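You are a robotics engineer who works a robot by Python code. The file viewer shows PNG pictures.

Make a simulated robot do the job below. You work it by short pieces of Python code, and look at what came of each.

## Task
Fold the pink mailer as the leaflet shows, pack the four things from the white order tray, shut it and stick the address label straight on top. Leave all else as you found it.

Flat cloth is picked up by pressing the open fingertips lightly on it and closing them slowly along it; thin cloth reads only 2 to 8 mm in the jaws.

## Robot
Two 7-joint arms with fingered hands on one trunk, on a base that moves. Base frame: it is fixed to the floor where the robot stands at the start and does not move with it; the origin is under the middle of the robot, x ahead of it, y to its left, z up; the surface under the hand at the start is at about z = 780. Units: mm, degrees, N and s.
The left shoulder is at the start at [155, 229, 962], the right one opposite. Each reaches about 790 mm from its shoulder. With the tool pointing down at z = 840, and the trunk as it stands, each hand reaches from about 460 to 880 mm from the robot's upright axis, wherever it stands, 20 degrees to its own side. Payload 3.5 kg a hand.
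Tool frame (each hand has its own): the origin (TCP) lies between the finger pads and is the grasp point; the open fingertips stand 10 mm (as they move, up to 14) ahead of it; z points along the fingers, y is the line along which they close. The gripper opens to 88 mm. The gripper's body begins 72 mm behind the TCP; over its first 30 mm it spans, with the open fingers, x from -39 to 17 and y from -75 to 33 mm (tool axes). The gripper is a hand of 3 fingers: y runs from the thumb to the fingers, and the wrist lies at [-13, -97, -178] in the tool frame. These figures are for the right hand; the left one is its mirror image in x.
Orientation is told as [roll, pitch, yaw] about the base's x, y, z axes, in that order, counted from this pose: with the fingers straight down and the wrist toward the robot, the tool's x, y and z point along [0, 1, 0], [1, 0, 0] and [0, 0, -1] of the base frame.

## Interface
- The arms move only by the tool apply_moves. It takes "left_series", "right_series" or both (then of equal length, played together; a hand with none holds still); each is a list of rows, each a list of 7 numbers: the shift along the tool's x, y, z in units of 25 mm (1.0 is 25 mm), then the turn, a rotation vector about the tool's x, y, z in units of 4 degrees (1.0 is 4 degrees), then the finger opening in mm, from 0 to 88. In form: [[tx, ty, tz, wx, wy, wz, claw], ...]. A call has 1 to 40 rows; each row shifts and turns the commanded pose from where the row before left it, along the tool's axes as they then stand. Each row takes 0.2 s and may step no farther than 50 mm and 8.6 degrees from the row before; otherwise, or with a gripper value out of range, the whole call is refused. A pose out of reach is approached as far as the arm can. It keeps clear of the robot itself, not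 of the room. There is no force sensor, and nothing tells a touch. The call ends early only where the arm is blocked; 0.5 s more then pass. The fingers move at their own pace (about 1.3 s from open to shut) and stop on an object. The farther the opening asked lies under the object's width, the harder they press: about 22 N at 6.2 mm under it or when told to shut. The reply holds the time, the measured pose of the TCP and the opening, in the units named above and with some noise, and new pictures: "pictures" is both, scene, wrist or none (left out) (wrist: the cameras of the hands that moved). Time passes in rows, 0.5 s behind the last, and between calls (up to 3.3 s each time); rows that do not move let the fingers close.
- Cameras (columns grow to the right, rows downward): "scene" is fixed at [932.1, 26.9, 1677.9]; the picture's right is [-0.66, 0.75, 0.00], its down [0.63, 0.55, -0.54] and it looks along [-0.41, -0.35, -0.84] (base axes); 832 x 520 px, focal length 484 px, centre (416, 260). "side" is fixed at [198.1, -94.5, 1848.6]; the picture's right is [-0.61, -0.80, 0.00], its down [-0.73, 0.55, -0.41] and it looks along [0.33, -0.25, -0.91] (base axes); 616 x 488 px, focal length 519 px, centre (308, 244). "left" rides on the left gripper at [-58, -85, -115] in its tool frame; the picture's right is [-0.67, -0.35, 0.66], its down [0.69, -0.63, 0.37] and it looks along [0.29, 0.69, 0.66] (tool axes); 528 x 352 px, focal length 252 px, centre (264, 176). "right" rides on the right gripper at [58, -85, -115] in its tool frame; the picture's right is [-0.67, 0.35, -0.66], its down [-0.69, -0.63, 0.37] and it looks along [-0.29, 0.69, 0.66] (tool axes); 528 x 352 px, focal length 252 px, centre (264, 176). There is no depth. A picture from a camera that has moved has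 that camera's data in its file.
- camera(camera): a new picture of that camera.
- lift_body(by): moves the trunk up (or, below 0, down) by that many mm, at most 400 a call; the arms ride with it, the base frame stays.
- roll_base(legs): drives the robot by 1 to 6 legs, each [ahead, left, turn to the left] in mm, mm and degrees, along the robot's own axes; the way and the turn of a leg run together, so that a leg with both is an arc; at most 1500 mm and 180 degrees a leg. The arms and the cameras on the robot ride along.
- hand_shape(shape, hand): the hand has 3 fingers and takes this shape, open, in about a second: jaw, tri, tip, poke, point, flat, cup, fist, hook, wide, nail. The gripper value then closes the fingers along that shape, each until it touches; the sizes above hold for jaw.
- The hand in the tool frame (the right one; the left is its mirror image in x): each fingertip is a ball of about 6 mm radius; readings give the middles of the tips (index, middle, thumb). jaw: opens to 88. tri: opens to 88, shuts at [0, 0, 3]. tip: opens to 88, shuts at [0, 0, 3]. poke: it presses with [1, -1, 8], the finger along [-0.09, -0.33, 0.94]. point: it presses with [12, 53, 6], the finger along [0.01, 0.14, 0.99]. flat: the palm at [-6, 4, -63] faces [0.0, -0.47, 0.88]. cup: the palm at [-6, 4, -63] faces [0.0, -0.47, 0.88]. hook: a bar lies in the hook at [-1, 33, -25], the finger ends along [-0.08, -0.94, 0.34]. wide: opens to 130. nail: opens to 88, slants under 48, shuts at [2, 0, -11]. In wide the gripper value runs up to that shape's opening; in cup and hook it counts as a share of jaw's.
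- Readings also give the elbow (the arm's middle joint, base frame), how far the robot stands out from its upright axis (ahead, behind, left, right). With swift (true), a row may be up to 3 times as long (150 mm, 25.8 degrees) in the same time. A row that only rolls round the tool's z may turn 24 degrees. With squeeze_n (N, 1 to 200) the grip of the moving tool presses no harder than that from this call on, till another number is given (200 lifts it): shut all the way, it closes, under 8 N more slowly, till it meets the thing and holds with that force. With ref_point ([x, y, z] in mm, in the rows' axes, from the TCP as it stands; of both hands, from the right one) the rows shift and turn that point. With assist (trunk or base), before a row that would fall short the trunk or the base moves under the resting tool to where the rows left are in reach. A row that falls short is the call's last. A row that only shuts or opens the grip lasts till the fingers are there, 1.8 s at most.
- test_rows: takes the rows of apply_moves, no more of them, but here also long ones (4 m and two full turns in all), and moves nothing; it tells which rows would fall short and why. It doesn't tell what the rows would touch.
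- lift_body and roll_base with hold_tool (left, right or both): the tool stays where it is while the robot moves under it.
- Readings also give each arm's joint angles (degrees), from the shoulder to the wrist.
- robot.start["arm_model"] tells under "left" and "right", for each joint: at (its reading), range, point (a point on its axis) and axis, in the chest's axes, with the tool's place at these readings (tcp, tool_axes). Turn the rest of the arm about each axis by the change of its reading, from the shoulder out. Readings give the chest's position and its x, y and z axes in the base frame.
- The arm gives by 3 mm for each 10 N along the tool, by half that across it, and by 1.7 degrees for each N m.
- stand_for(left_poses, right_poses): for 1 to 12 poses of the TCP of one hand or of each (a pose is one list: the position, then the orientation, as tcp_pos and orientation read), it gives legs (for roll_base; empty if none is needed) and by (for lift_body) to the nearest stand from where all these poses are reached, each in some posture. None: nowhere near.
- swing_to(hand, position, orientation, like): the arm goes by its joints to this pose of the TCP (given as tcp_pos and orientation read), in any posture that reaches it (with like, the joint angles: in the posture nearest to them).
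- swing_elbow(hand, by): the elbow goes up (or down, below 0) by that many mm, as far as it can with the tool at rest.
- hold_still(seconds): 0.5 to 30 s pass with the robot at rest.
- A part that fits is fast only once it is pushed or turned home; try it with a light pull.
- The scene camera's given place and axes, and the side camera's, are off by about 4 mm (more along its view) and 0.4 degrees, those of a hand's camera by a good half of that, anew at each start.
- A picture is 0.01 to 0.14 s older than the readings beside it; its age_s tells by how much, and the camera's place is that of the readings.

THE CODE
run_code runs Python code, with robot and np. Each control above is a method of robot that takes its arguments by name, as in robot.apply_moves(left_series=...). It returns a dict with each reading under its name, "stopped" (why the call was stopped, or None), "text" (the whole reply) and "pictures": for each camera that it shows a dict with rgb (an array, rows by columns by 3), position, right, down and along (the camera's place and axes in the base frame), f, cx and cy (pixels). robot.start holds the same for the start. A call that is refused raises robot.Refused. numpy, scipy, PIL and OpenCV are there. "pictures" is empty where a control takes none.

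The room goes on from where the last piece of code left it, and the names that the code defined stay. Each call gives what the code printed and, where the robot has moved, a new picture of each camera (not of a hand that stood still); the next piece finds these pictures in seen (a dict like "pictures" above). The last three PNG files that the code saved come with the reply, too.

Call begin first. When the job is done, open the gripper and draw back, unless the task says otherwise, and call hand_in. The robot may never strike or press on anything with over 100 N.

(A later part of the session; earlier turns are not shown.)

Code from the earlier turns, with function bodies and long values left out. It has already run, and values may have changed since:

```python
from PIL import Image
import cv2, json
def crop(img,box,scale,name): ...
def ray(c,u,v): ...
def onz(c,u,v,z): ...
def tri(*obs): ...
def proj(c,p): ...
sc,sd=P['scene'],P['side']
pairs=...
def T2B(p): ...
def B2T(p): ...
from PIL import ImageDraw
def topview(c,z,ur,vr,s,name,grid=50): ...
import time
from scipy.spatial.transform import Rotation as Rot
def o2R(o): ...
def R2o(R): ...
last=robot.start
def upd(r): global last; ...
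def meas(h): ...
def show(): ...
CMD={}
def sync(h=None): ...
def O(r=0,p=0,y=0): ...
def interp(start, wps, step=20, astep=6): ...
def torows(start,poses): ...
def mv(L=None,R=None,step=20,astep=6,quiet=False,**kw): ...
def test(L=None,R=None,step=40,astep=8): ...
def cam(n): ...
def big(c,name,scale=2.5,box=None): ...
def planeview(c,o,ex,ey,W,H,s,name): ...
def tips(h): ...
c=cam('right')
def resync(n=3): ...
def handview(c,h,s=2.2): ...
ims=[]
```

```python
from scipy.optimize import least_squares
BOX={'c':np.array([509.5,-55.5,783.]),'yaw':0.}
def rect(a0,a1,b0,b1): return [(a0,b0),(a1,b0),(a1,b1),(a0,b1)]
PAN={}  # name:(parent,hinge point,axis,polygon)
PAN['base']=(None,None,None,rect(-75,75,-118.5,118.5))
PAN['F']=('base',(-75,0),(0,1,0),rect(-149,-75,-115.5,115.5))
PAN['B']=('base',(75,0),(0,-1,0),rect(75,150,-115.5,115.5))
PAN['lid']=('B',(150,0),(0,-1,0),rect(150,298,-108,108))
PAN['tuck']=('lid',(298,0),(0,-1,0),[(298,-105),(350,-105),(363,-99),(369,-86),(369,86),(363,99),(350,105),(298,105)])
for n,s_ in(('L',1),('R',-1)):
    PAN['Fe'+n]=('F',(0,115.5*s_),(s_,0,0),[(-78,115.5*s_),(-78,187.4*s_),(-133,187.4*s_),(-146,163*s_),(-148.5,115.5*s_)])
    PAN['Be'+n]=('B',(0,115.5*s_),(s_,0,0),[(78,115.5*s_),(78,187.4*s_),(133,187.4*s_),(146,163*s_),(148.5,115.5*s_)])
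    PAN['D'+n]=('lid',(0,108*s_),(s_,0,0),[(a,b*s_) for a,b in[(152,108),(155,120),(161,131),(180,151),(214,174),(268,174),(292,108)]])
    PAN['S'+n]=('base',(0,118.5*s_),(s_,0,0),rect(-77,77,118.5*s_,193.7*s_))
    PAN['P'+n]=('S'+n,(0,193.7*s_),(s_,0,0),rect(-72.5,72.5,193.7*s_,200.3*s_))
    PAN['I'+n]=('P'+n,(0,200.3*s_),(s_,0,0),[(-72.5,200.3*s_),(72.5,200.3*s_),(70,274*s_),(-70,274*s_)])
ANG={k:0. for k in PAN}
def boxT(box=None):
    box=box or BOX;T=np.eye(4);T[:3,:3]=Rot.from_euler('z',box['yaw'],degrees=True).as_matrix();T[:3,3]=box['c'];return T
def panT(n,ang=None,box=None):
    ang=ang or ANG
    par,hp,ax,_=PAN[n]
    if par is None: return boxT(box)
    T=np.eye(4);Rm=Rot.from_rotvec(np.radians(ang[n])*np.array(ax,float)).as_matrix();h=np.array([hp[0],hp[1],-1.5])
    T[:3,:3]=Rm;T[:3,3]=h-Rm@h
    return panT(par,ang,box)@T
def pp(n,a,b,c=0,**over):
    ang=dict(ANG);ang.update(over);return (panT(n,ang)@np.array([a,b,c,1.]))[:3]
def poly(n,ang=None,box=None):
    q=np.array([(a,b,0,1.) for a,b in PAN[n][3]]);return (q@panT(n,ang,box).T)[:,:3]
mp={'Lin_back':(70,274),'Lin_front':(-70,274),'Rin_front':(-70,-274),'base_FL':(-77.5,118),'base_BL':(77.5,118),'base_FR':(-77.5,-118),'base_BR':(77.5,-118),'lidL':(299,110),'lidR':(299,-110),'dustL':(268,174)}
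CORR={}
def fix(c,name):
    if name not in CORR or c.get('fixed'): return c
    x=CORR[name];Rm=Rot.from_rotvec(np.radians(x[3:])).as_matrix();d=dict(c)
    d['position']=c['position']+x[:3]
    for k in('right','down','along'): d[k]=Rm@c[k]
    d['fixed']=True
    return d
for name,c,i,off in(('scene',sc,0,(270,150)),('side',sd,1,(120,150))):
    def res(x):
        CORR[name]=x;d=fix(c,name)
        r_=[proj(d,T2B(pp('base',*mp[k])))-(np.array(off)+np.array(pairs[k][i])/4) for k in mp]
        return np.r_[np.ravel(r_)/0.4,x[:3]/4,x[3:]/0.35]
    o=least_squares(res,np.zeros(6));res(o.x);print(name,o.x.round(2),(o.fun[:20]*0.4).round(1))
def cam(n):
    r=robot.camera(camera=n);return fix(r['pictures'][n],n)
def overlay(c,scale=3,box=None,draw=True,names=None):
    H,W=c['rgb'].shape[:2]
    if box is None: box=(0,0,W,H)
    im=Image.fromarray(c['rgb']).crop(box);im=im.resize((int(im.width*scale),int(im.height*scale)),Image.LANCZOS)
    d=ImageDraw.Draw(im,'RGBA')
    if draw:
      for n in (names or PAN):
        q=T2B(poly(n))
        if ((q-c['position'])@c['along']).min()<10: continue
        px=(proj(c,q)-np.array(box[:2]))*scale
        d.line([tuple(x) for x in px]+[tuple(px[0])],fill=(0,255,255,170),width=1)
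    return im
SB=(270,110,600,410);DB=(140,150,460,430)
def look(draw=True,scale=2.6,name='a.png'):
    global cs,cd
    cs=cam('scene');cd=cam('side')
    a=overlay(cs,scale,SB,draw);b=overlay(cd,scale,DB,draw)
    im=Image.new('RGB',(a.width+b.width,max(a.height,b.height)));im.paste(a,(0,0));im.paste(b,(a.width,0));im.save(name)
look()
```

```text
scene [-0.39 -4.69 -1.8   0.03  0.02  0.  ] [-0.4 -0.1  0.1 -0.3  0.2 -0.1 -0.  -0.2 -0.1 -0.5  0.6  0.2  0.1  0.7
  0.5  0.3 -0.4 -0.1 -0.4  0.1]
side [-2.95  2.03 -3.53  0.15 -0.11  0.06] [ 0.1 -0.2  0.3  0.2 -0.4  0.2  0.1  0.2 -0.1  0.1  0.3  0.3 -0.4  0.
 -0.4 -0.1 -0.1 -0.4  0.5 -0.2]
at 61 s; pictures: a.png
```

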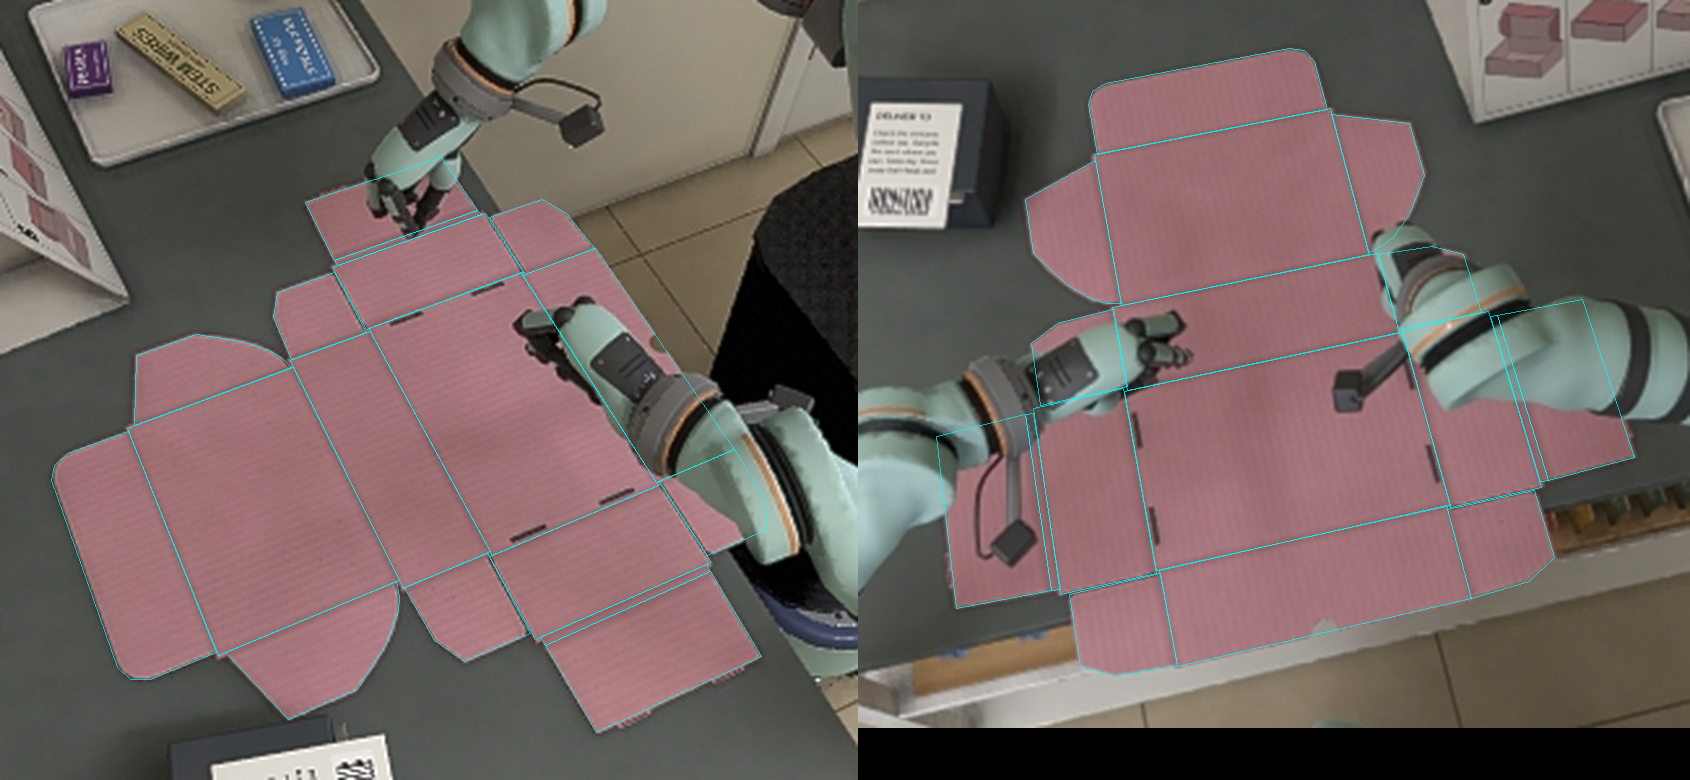

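```python
def handcaps(shape,w=88):
    MI=(7,26,-65);MM=(-9,26,-65);TB=(10,-22,-78)
    C=[('palm',(5,20,-68),(0,-50,-97),12),('palm',(-12,20,-68),(-18,-50,-97),12),('flange',(-13,-57,-113),(-13,-66,-128),34),
       ('wrist',(-13,-70,-140),(-13,-97,-178),32),('wrist',(-13,-97,-178),(-13,-110,-200),46),('cam',(58,-85,-115),(66,-100,-130),22),('cam',(15,-70,-125),(66,-100,-130),9)]
    def ch(n,pts,rs):
        for i in range(len(pts)-1): C.append((n+str(i),pts[i],pts[i+1],rs[i]))
    curlM=[MM,(-9,22,-27),(-8,-3,-26),(-8,-5,-42)]
    if shape=='poke':
        ch('idx',[MI,(4,9,-29),(2,2,-8),(1.5,1,3.2)],[7.5,6.5,6]);ch('mid',curlM,[7.5,6.5,6]);ch('thb',[TB,(10,-41,-44),(9,-19,-22),(9,2,-32)],[13,7,6.5])
    elif shape=='point':
        ch('idx',[MI,(11,46,-34),(12,53,-13),(12.2,55,-1)],[7.5,6.5,6]);ch('mid',curlM,[7.5,6.5,6]);ch('thb',[TB,(14,-3,-48),(16,16,-27),(16.5,29,-22)],[13,7,6.5])
    elif shape in('jaw','tip','wide'):
        h=w/2+6.2;t=min(w,88)/88;e=max(0,w-88)/42
        ch('idx',[MI,(6,12+t*29+e*14,-28-5*t-14*e),(5,h+1*(1-t)-2*t,-10-13*e),(5,h,2.5-14*e)],[7.5,6.5,6])
        ch('mid',curlM if shape=='tip' else [MM,(-9,20+t*26+e*12,-26-7*t-14*e),(-9,h+4*(1-t),-10-13*e),(-9,h,3-14*e)],[7.5,6.5,6])
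        ch('thb',[TB,(6,-24-15*t-5*e,-39-5*t),(2,-h-4*(1-t)+2*t+12*e,-12-10*e),(0,-h,1.5-14*e)],[13,7,6.5])
    elif shape=='nail':
        h=w/2+5.5;t=min(w,48)/48
        ch('idx',[MI,(4,26+20*t,-26-9*t),(2,h+10,-16),(0,h,-10.5)],[7.5,6.5,6]);ch('mid',curlM,[7.5,6.5,6]);ch('thb',[TB,(6,-38,-43),(2,-h-18,-17),(0,-h,-11.5)],[13,7,6.5])
    elif shape=='flat':
        ch('idx',[MI,(8,57,-45),(9,73,-30),(9,80,-19)],[7.5,6.5,6]);ch('mid',[MM,(-9,60,-43),(-9,78,-25),(-9,86,-13)],[7.5,6.5,6]);ch('thb',[TB,(22,10,-60),(30,33,-46),(35,47,-39)],[13,7,6.5])
    return C
def handpts(h,p,R,shape,w=88):
    N=[];Q=[];Rr=[]
    for n,a,b,r in handcaps(shape,w):
        a=np.array(a,float);b=np.array(b,float);k=max(2,int(np.linalg.norm(b-a)/5)+1)
        for t in np.linspace(0,1,k): N.append(n);Q.append(a+(b-a)*t);Rr.append(r)
    Q=np.array(Q)
    if h=='left': Q[:,0]*=-1
    return np.array(N),p+Q@R.T,np.array(Rr)
def pdist(Q,n,ang=None,box=None):
    T=panT(n,ang,box);q=(Q-T[:3,3])@T[:3,:3];pl=np.array(PAN[n][3],float)
    d=np.full(len(q),1e9);sg=[]
    for i in range(len(pl)):
        a=pl[i];e=pl[(i+1)%len(pl)]-a;x=q[:,:2]-a;t=np.clip(x@e/(e@e),0,1)
        d=np.minimum(d,np.linalg.norm(x-t[:,None]*e,axis=1));sg.append(e[0]*x[:,1]-e[1]*x[:,0])
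    sg=np.array(sg);ins=(sg>=0).all(0)|(sg<=0).all(0);d[ins]=0
    return np.hypot(d,np.maximum(np.abs(q[:,2]+1.5)-1.5,0))
def boxdist(Q,lo,hi): return np.linalg.norm(np.maximum(np.maximum(np.array(lo)-Q,Q-np.array(hi)),0),axis=1)
OBST={'table':((413,-730,750),(1020,405,780.5)),'tray':((445,-700,780),(750,-450,812)),'disp':((755,125,780),(905,275,870)),'leaf':((765,-720,780),(950,-278,1045))}
def clear(h,p,R,shape,w=88,ang=None,lim=12,other=None):
    a=dict(ANG);a.update(ang or {})
    N,Q,Rr=handpts(h,np.array(p,float),R,shape,w);out=[]
    for n in list(PAN)+list(OBST):
        d=(pdist(Q,n,a) if n in PAN else boxdist(Q,*OBST[n]))-Rr
        for part in dict.fromkeys(N[d<lim]):
            out.append((round(float(d[N==part].min()),1),n,str(part)))
    if other is not None:
        N2,Q2,R2=handpts(*other);D=np.linalg.norm(Q[:,None]-Q2[None],axis=2)-Rr[:,None]-R2[None]
        i,j=np.unravel_index(D.argmin(),D.shape)
        if D.min()<lim+25: out.append((round(float(D.min()),1),'hand:'+N2[j],str(N[i])))
    out.sort();return ' '.join(f'{n}/{q}:{d}' for d,n,q in out[:7])
TIP={'poke':(1.8,0.8,3.1),'point':(12.2,55,-1)}
def tcp(h,tip,R,off):
    o=np.array(TIP[off] if isinstance(off,str) else off,float)
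    if h=='left': o=o*[-1,1,1]
    return np.array(tip,float)-R@o
# front wall plan
Lp=(tcp('left',[515,0,789],O(0,0,-60),'poke'),O(0,0,-60))
print(clear('left',*Lp,'poke',ang={'F':125}))
plan=[]
for th in range(0,131,15):
    tip=pp('F',-75-55,-20,-9,F=th);R_=O(0,np.interp(th,[0,45,130],[-70,-60,-25]),35)
    p=tcp('right',tip,R_,'point');plan.append((p,R_))
    print(th,tip.round(0),clear('right',p,R_,'point',ang={'F':th},other=('left',*Lp,'poke')))
R_=plan[0][1]
pre=[(tcp('right',[330,-110,860],O(0,-45,35),'point'),O(0,-45,35)),(plan[0][0]+[-45,-30,-8],R_)]
r=test(R=pre+plan)
r=test(L=[(Lp[0]+[0,0,50],Lp[1]),Lp])
```

```text
F/thb0:-2.8 base/idx2:-0.1 table/idx2:2.4 F/thb1:3.2 base/idx1:10.6
0 [380. -76. 774.] F/idx1:-3.0 F/idx2:-2.2 F/idx0:1.3
15 [379. -76. 788.] F/idx1:-0.8 F/idx2:-0.3 F/idx0:4.3
30 [383. -76. 803.] F/idx2:0.0 F/idx1:1.1 F/idx0:8.0
45 [390. -76. 815.] F/idx2:-0.0 F/idx1:3.0 F/idx0:11.9
60 [401. -76. 825.] F/idx2:0.0 F/idx1:4.4
75 [413. -76. 833.] F/idx2:0.0 F/idx1:5.8
90 [427. -76. 836.] F/idx2:-0.0 F/idx1:7.1
105 [441. -76. 837.] F/idx2:0.0 F/idx1:8.4
120 [456. -76. 833.] F/idx2:0.0 F/idx1:9.5
22 rows: right hand would fall short: row 4, 5, 6, 7, 8, 9, 10, 11, 12 (row 4: joint 4 at its end (1 is at the shoulder); short by 17.0 mm and 3.0 degrees; another posture of the arm reaches the last pose; with assist the robot looks for a place from which the rows are in reach)
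right fingertips at the last pose, as now bent (base frame): [[337.0, -277.0, 803.0], [314.0, -291.0, 843.0], [332.0, -282.0, 801.0]]
8 rows: every row is in reach
left fingertips at the last pose, as now bent (base frame): [[469.0, -214.0, 790.0], [479.0, -209.0, 832.0], [466.0, -210.0, 827.0]]
at 61 s; pictures: scene, side
```

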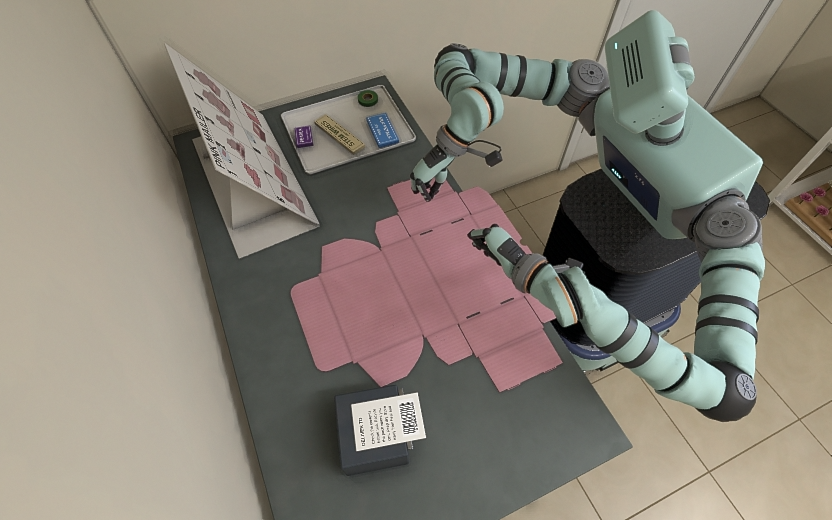

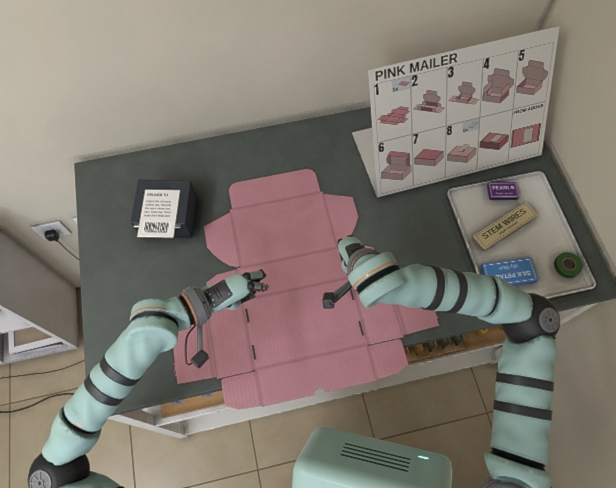

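```python
for z in(0,300,600): print(z,B2T(onz(cs,760,200,z)).round(0),B2T(onz(cs,832,255,z)).round(0))
upd(robot.hand_shape(shape='point',hand='right'))
upd(robot.roll_base(legs=[[-130,0,-0.5]]));sync();show()
r=test(R=pre+plan)
Lp=(tcp('left',[520,0,789],O(0,-10,-80),'poke'),O(0,-10,-80))
print(clear('left',*Lp,'poke',ang={'F':125}))
r=test(L=[(Lp[0]+[0,0,50],Lp[1]),Lp])
```

```text
0 [-1139.  -229.    -0.] [-1188.   115.     0.]
300 [-785. -115.  300.] [-825.  168.  300.]
600 [-432.   -1.  600.] [-463.  221.  600.]
left [413.7   2.6 964.7] [  0.1 -40.2 -70.8] w 0.0 poke elb [180. 388. 932.] q [ 89.  70. -38. 105. 129. -44. -13.]
right [ 428.9 -157.7  929.3] [-0.3  0.1 -0.5] w 0.0 point elb [ 238. -422. 1005.] q [ 114.   56.  -54.  102.  110. -122.  109.]
t 64.1 base [-201.2, 21.9, -24.7] [-192.  -64.    0.] trunk [-50.0, 405.0] out [682.0, 259.0, 521.0, 428.0]
22 rows: right hand would fall short: row 6, 7, 8, 9, 10, 11, 12 (row 6: joint 4 at its end (1 is at the shoulder); short by 9.0 mm and 3.0 degrees; another posture of the arm reaches the last pose; with assist the robot looks for a place from which the rows are in reach)
right fingertips at the last pose, as now bent (base frame): [[380.0, -260.0, 832.0], [310.0, -292.0, 845.0], [346.0, -262.0, 838.0]]
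base/idx2:-0.1 table/idx2:2.4 base/idx1:10.6
7 rows: every row is in reach
left fingertips at the last pose, as now bent (base frame): [[472.0, -216.0, 790.0], [484.0, -207.0, 831.0], [471.0, -205.0, 826.0]]
at 64 s; pictures: scene, right, left, side
```

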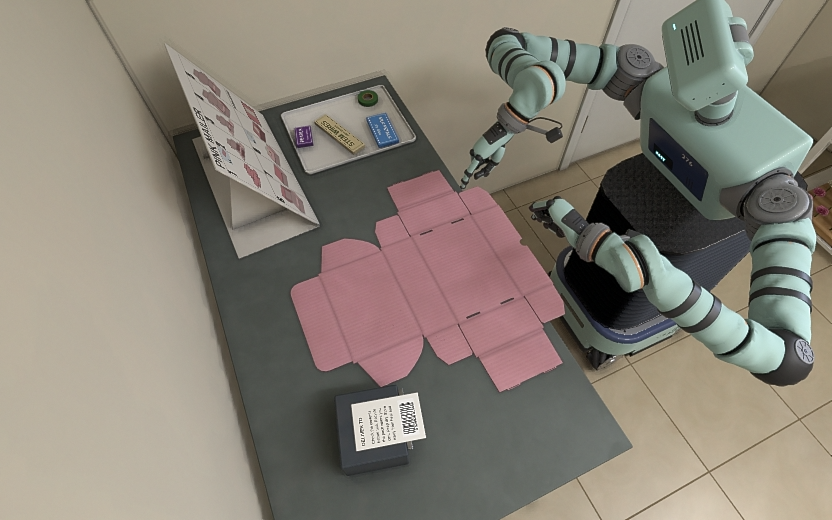

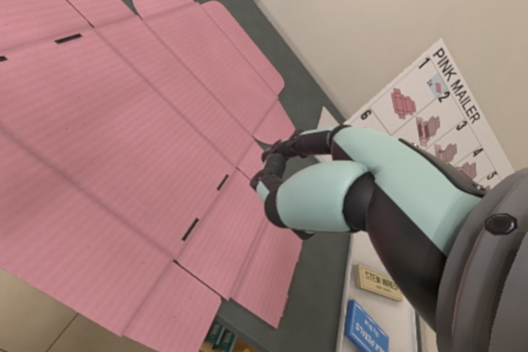

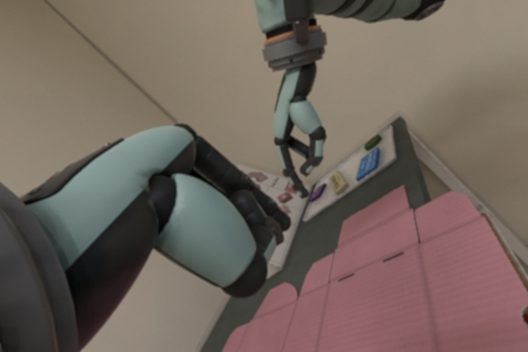

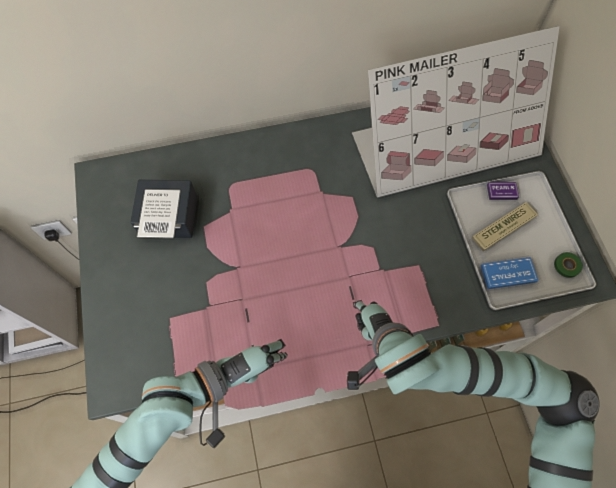

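```python
plan=[];THS=list(range(0,136,5))
for th in THS:
    tip=pp('F',-75-60,-20,-9,F=th);R_=O(0,np.interp(th,[0,45,130],[-62,-52,-22]),35)
    p=tcp('right',tip,R_,'point');plan.append((p,R_))
    if th%20==0: print(th,tip.round(0),clear('right',p,R_,'point',ang={'F':th},other=('left',*Lp,'poke')))
R_=plan[0][1]
pre=[(tcp('right',[380,-100,880],O(0,0,30),'point'),O(0,0,30)),(tcp('right',[335,-90,840],O(0,-5,35),'point'),O(0,-5,35)),(tcp('right',[335,-90,765],O(0,-25,35),'point'),O(0,-25,35)),(tcp('right',[340,-90,760],R_,'point'),R_),(plan[0][0]+[0,0,-12],R_)]
for q in pre: print(clear('right',*q,'point',lim=25))
r=test(R=pre+plan[::4])
```

```text
0 [374. -76. 774.] F/idx1:-5.3 F/idx2:-3.9 F/idx0:5.1
20 [376. -76. 795.] F/idx1:-1.9 F/idx2:-1.4 F/idx0:7.5
40 [384. -76. 814.] F/idx2:-0.0 F/idx1:0.8 F/idx0:11.0
60 [398. -76. 830.] F/idx2:0.0 F/idx1:3.2
80 [417. -76. 839.] F/idx2:0.0 F/idx1:5.4
100 [438. -76. 842.] F/idx2:0.0 F/idx1:7.5
120 [458. -76. 837.] F/idx2:0.0 F/idx1:9.3


F/idx2:23.6 F/idx1:24.9
F/idx2:22.6
F/idx1:6.4 F/idx2:8.1 F/idx0:8.9 F/mid0:22.9
22 rows: every row is in reach
right fingertips at the last pose, as now bent (base frame): [[383.0, -261.0, 836.0], [314.0, -293.0, 854.0], [349.0, -263.0, 844.0]]
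at 64 s; pictures: scene, side
```

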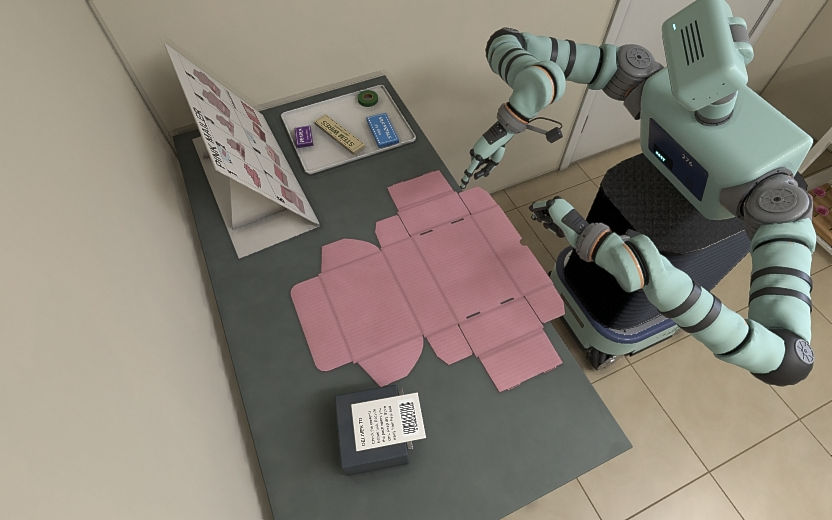

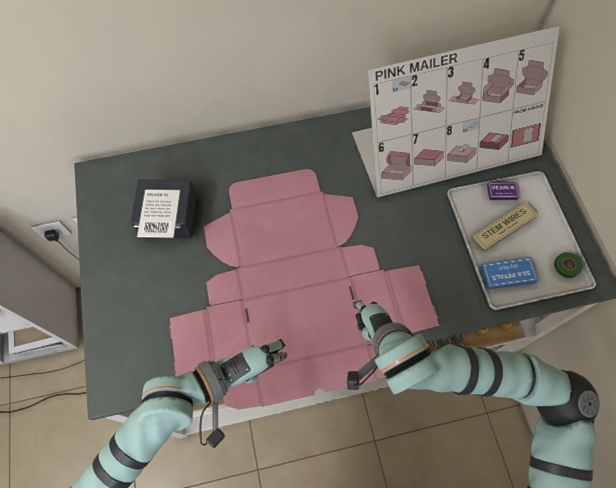

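```python
def fixup(h):
    p,R=meas(h);CMD[h]=(p,R,CMD[h][2])
Lp=(tcp('left',[525,-45,789.3],O(0,-10,-80),'poke'),O(0,-10,-80))
print([clear('right',*plan[i],'point',ang={'F':THS[i]},other=('left',*Lp,'poke')) for i in(18,26)])
mv(L=[(Lp[0]+[0,30,80],Lp[1]),(Lp[0]+[0,0,10],Lp[1])],step=30)
fixup('left')
mv(L=[(Lp[0]+[0,0,-3.5],Lp[1])],step=4);print(tips('left')[0],last['left_fingertips'][0])
mv(R=pre,step=25);fixup('right');print(tips('right')[0])
mv(R=plan[:10],step=8);print(tips('right')[0])
ANG['F']=45;look()
```

```text
['F/idx2:0.0 F/idx1:6.5', 'F/idx2:-0.0 F/idx1:10.1']
left at [525.3 -45.4 802.9] [  0.1  -9.9 -80.1] err [-1.2 -2.   0.7] [ 0.1 -0.1 -0.1] w 0.0 q [104, 38, -56, 53, 132, -78, -27]
left at [528.  -42.6 790.4] [  0.1 -10.  -80.1] err [1.5 0.8 1.7] [ 0.  -0.1 -0.1] w 0.0 q [103, 37, -56, 53, 132, -77, -28]
[526.38529409 -44.37303072 787.61596367] [-1.9, 1.0, 3.0]
right at [360.3 -98.9 714.8] [  0.1 -62.   35. ] err [-0.8  0.9  1.8] [0.  0.  0.1] w 0.0 q [23, 21, -23, 121, 7, -13, 17]
[373.99173721 -75.75017995 761.34603269]
right at [ 364.6 -105.5  772.3] [ -0.1 -52.3  35.3] err [-2.  -1.  -2.4] [ 0.1 -0.3  0.2] w 80.5 q [33, 26, -20, 132, 23, -45, 28]
[383.2117525  -77.62523076 813.35893696]
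at 76 s; pictures: scene, right, left, side, a.png
```

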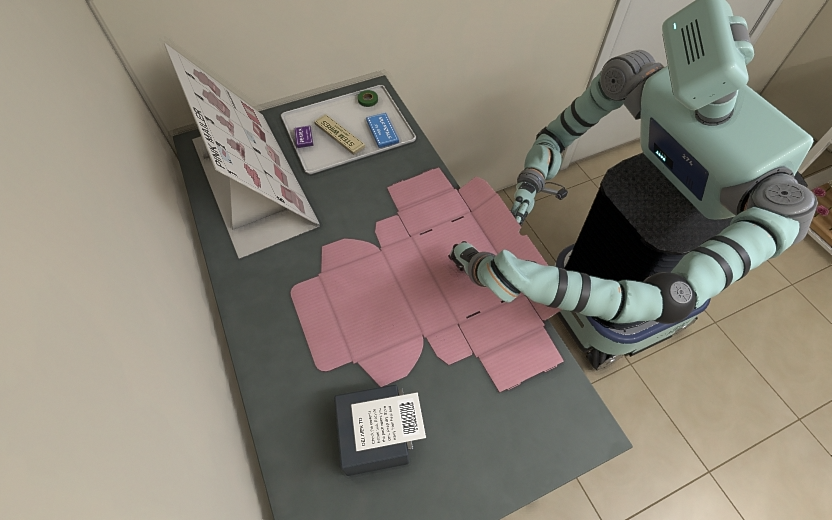

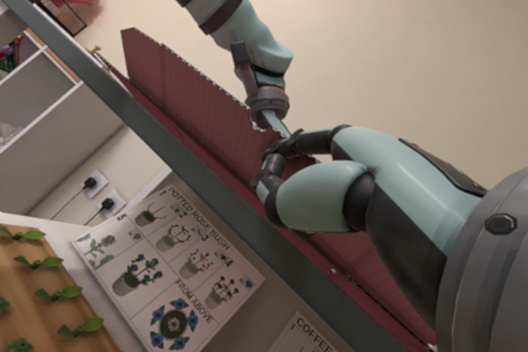

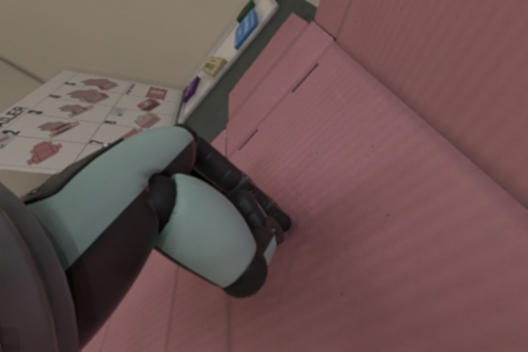

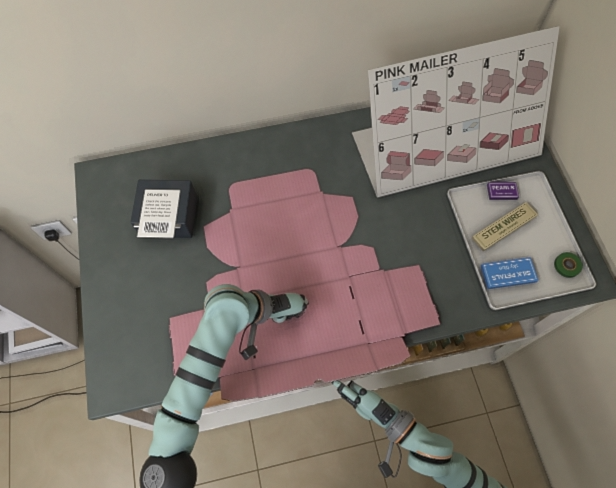

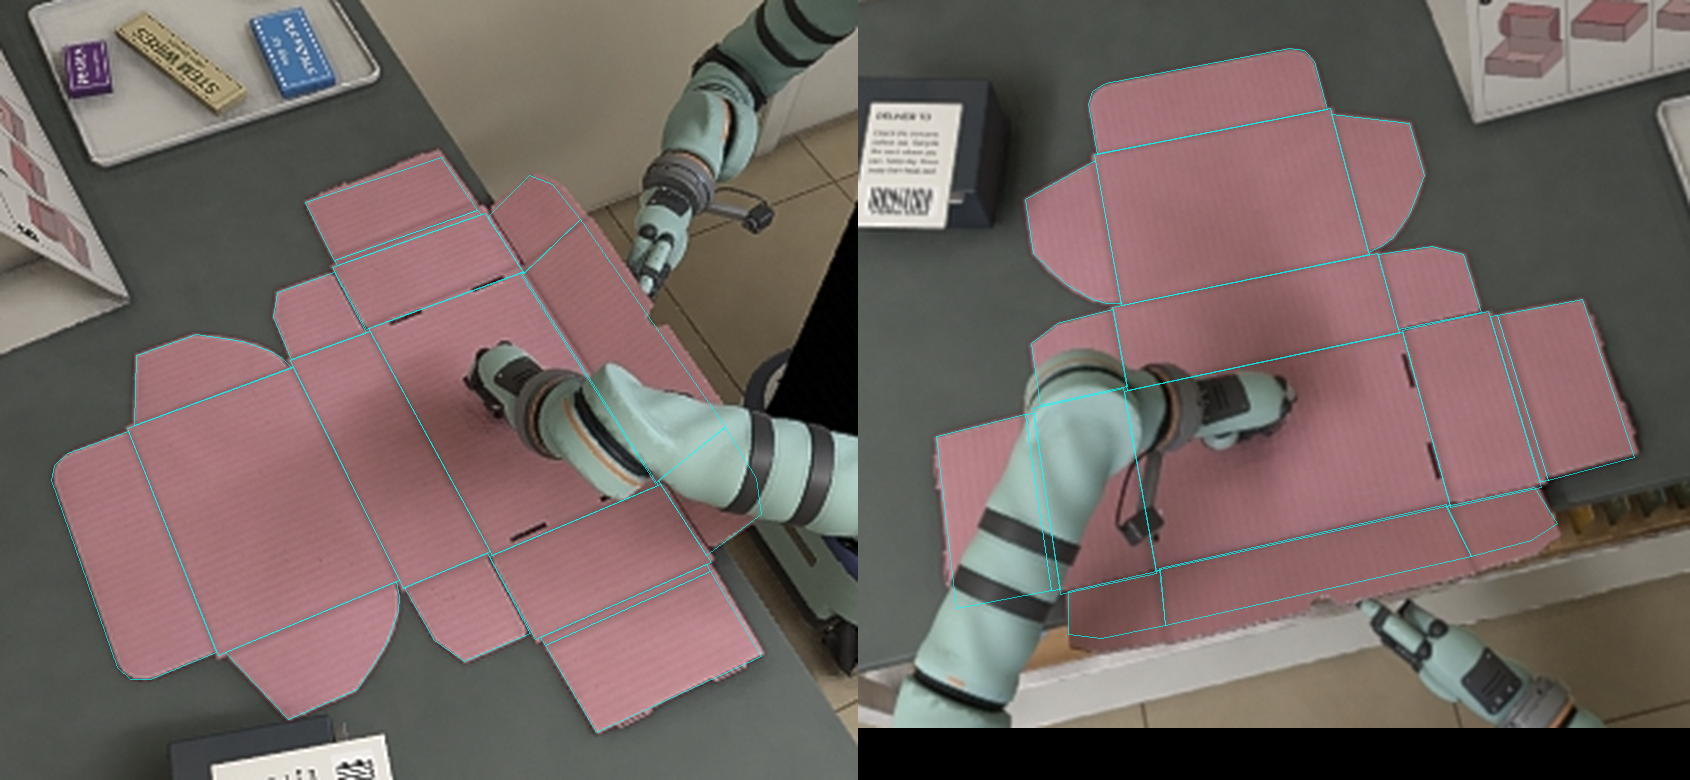

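```python
print(last['right_fingertips'])
mv(L=[(CMD['left'][0]+[0,0,-3],)],step=4);print(tips('left')[0],last['left_fingertips'][0])
mv(R=plan[10:19],step=8);print(tips('right')[0],tips('left')[0],last['left_fingertips'][0],last['right_fingertips'])
ANG['F']=90;look()
```

```text
[[12.0, 51.6, -0.4], [-7.4, -5.5, -47.3], [14.1, 25.9, -20.9]]
left at [528.1 -43.2 794.2] [  0.1 -10.3 -80.1] err [1.5 0.2 8.5] [-0.3 -0.1 -0.1] w 0.0 q [103, 37, -55, 51, 132, -77, -29]
[526.8392239  -44.89482597 792.83777319] [-1.5, 1.2, 1.6]
right at [ 398.  -112.9  807.6] [ -0.1 -36.6  35.1] err [-0.1 -2.3 -0.7] [ 0.2 -0.4  0. ] w 0.1 q [52, 30, -16, 129, 47, -78, 42]
[428.97278013 -79.536615   842.89733094] [522.23309638 -35.15622377 788.59907373] [-3.5, -8.6, -1.5] [[9.5, 56.8, -1.8], [-7.4, -5.5, -47.3], [14.1, 25.9, -20.9]]
at 78 s; pictures: scene, right, left, side, a.png
```

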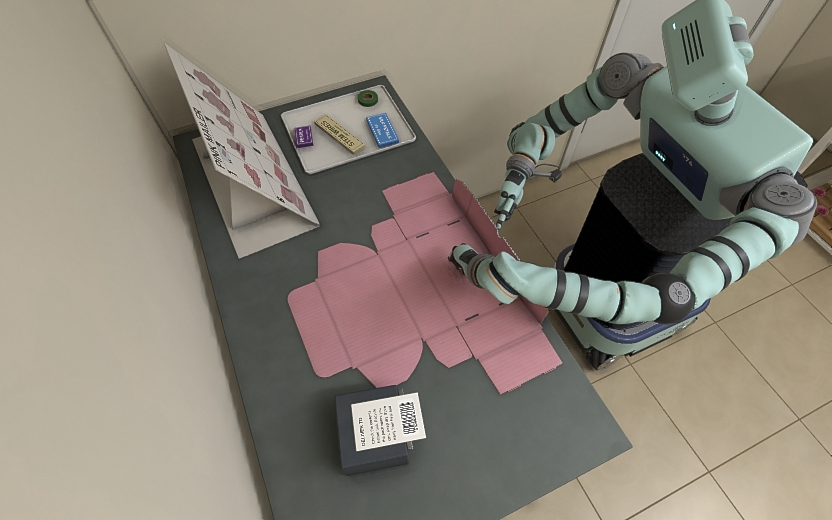

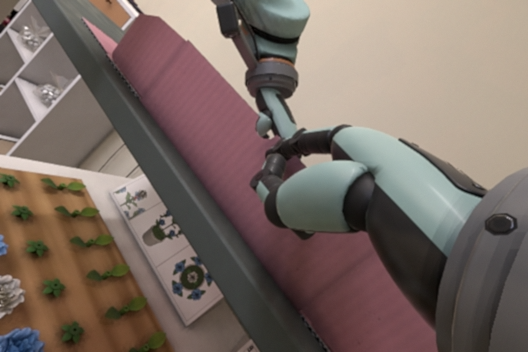

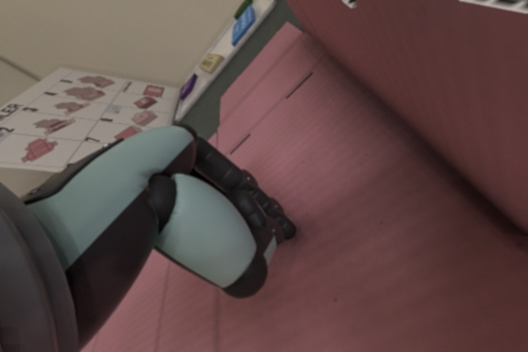

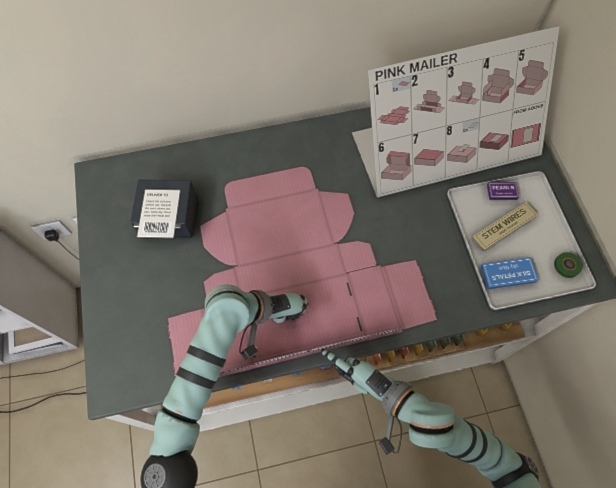

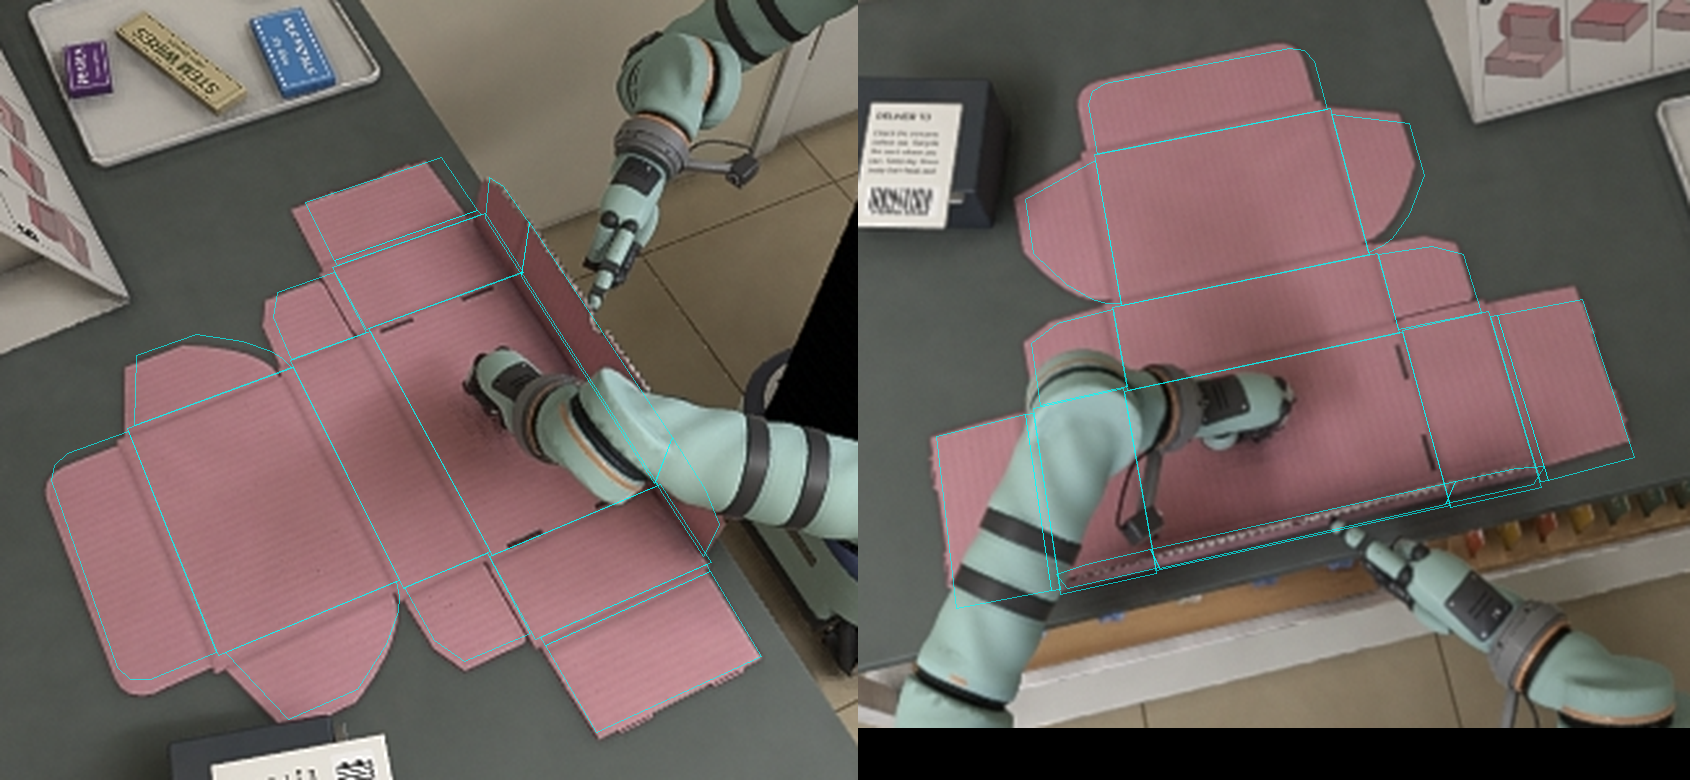

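```python
from scipy.optimize import minimize
def masks(c):
    a=c['rgb'].astype(np.float32);r,g,b=a[...,0],a[...,1],a[...,2]
    k=(r-g)/(r+g+1)
    pink=np.clip((k-0.03)/0.14,0,1)*(b>0.85*g)
    arm=((g-r)/(r+g+1)>0.045)&(g>95)
    arm=cv2.dilate(arm.astype(np.uint8),np.ones((5,5),np.uint8))>0
    return pink.astype(np.float32),(~arm).astype(np.float32)
def armmask(c):
    m=np.zeros(c['rgb'].shape[:2],np.uint8)
    for h in('left','right'):
        p,R=meas(h);N,Q,Rr=handpts(h,p,R,last[h+'_shape'] if last[h+'_shape'] in('poke','point','jaw','tip','wide','nail','flat') else 'jaw',last[h+'_width'])
        w=p+R@np.array([-13 if h=='right' else 13,-97,-178]);e=B2T(last[h+'_elbow'])
        Q=np.vstack([Q,np.linspace(w,e,25)]);Rr=np.r_[Rr,np.full(25,50)]
        Qb=T2B(Q);z=(Qb-c['position'])@c['along'];px=proj(c,Qb)
        for x,zz,r_ in zip(px,z,Rr):
            if zz>15 and np.abs(x).max()<3000: cv2.circle(m,(int(x[0]),int(x[1])),int((r_+3)*c['f']/zz),1,-1)
    return m
def render(c,ang,box,ss=2):
    H,W=c['rgb'].shape[:2];m=np.zeros((H*ss,W*ss),np.uint8)
    for n in PAN:
        q=T2B(poly(n,ang,box));z=(q-c['position'])@c['along']
        if z.min()<8:
            o=[]
            for i in range(len(q)):
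                j=(i+1)%len(q)
                if z[i]>=8:o.append(q[i])
                if (z[i]>=8)!=(z[j]>=8): o.append(q[i]+(q[j]-q[i])*(8-z[i])/(z[j]-z[i]))
            if len(o)<3: continue
            q=np.array(o)
        cv2.fillPoly(m,[np.round((proj(c,q)*ss-0.5)*16).astype(np.int32)],255,cv2.LINE_8,4)
    return cv2.resize(m,(W,H),interpolation=cv2.INTER_AREA).astype(np.float32)/255
def fit(free,cams=None,pose=True,rng=30,rounds=3):
    cams=cams or [cs,cd];D=[]
    for c in cams:
        pk,w=masks(c);w=w*np.maximum(1-armmask(c),pk>0.8);D.append((c,pk,w))
    keys=(['u','v','yaw'] if pose else [])+list(free)
    def un(x):
        d=dict(zip(keys,x));ang=dict(ANG);ang.update({k:d[k] for k in free})
        box={'c':np.array([d['u'],d['v'],BOX['c'][2]]),'yaw':d['yaw']} if pose else BOX
        return ang,box
    def cost(x):
        ang,box=un(x);return sum(float((w*(render(c,ang,box)-pk)**2).sum()) for c,pk,w in D)
    x=np.array(([BOX['c'][0],BOX['c'][1],BOX['yaw']] if pose else [])+[ANG[k] for k in free],float)
    sc_=np.array(([0.4,0.4,0.13] if pose else [])+[1]*len(free));best=cost(x)
    for st in [rng/3,rng/6,rng/12,1.2,0.6]:
        for it in range(rounds):
            ch=False
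            for i in range(len(x)):
                x0=x[i]
                for m_ in((-3,-2,-1,1,2,3) if st>rng/4 else(-1,1)):
                    y=x.copy();y[i]=x0+m_*st*sc_[i];cc=cost(y)
                    if cc<best-1e-6: best=cc;x=y;ch=True
            if not ch:break
    ang,box=un(x);ANG.update(ang);BOX.update(box)
    print('fit',round(best),{k:round(float(v),1) for k,v in zip(keys,x)})
def draw(scale=2.6,name='a.png',d=True):
    a=overlay(cs,scale,SB,d);b=overlay(cd,scale,DB,d)
    im=Image.new('RGB',(a.width+b.width,max(a.height,b.height)));im.paste(a,(0,0));im.paste(b,(a.width,0));im.save(name)
def snap(free=(),scale=2.2,**k):
    global cs,cd
    cs=cam('scene');cd=cam('side');fit(free,**k);draw(scale)
t0=time.time();snap(['F']);print(time.time()-t0)
```

```text
fit 4635 {'u': 517.0, 'v': -54.0, 'yaw': 1.3, 'F': 83.1}
2.845369815826416
at 78 s; pictures: a.png
```

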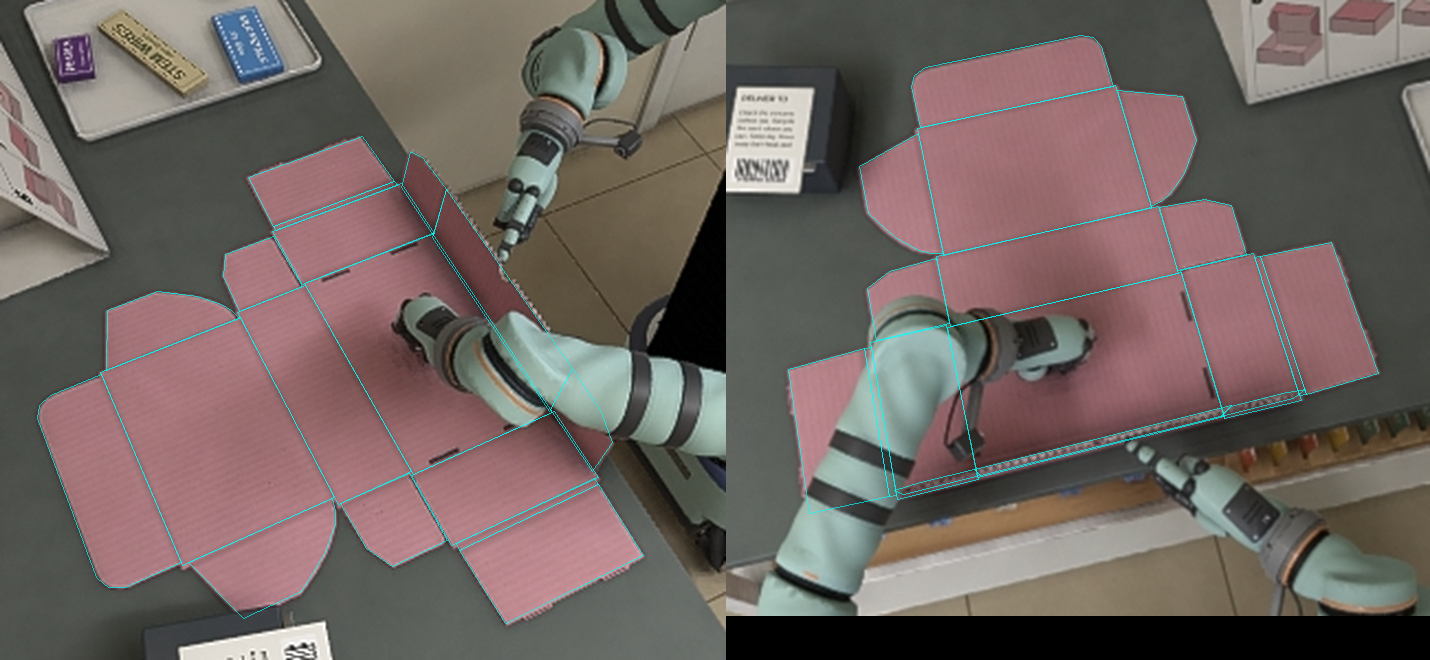

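```python
def fpose(th,r=58,b=-5,gap=0):
    tip=pp('F',-75-r,b,-9-gap,F=th);R_=O(0,np.interp(th,[0,45,130],[-62,-52,-22]),35)
    return tcp('right',tip,R_,'point'),R_
mv(R=[fpose(t,b=np.interp(t,[88,115],[-22,-12])) for t in np.arange(88,116,3)],step=8);print(tips('right')[0],tips('left')[0],last['left_fingertips'][0],last['right_fingertips'][0])
ANG['F']=110;snap(['F'])
mv(R=[fpose(t,b=-12,gap=g) for t,g in[(105,2),(95,4),(80,6),(65,8),(50,12)]],step=8)
ANG['F']=85;snap(['F'])
upd(robot.hold_still(seconds=5));snap(['F'])
```

```text
right at [ 428.  -107.6  812.7] [  0.2 -27.8  35. ] err [ 0.7 -2.5  1.6] [ 0.4 -0.3  0.1] w 80.4 q [62, 32, -18, 120, 57, -87, 46]
[458.65443235 -73.19858346 836.82564052] [523.28791264 -33.93014236 789.32753698] [-2.9, -7.7, -2.0] [10.6, 50.9, -0.4]
fit 4513 {'u': 522.5, 'v': -54.5, 'yaw': 2.6, 'F': 107.5}
right at [ 373.7 -104.7  771.7] [ -0.3 -50.   34.9] err [-1.  -2.7  1.2] [-0.3  0.1 -0.3] w 0.0 q [36, 26, -20, 131, 24, -49, 30]
fit 4464 {'u': 524.0, 'v': -54.5, 'yaw': 2.8, 'F': 67.5}
fit 4514 {'u': 524.0, 'v': -54.5, 'yaw': 2.8, 'F': 67.5}
at 89 s; pictures: scene, right, side, a.png
```

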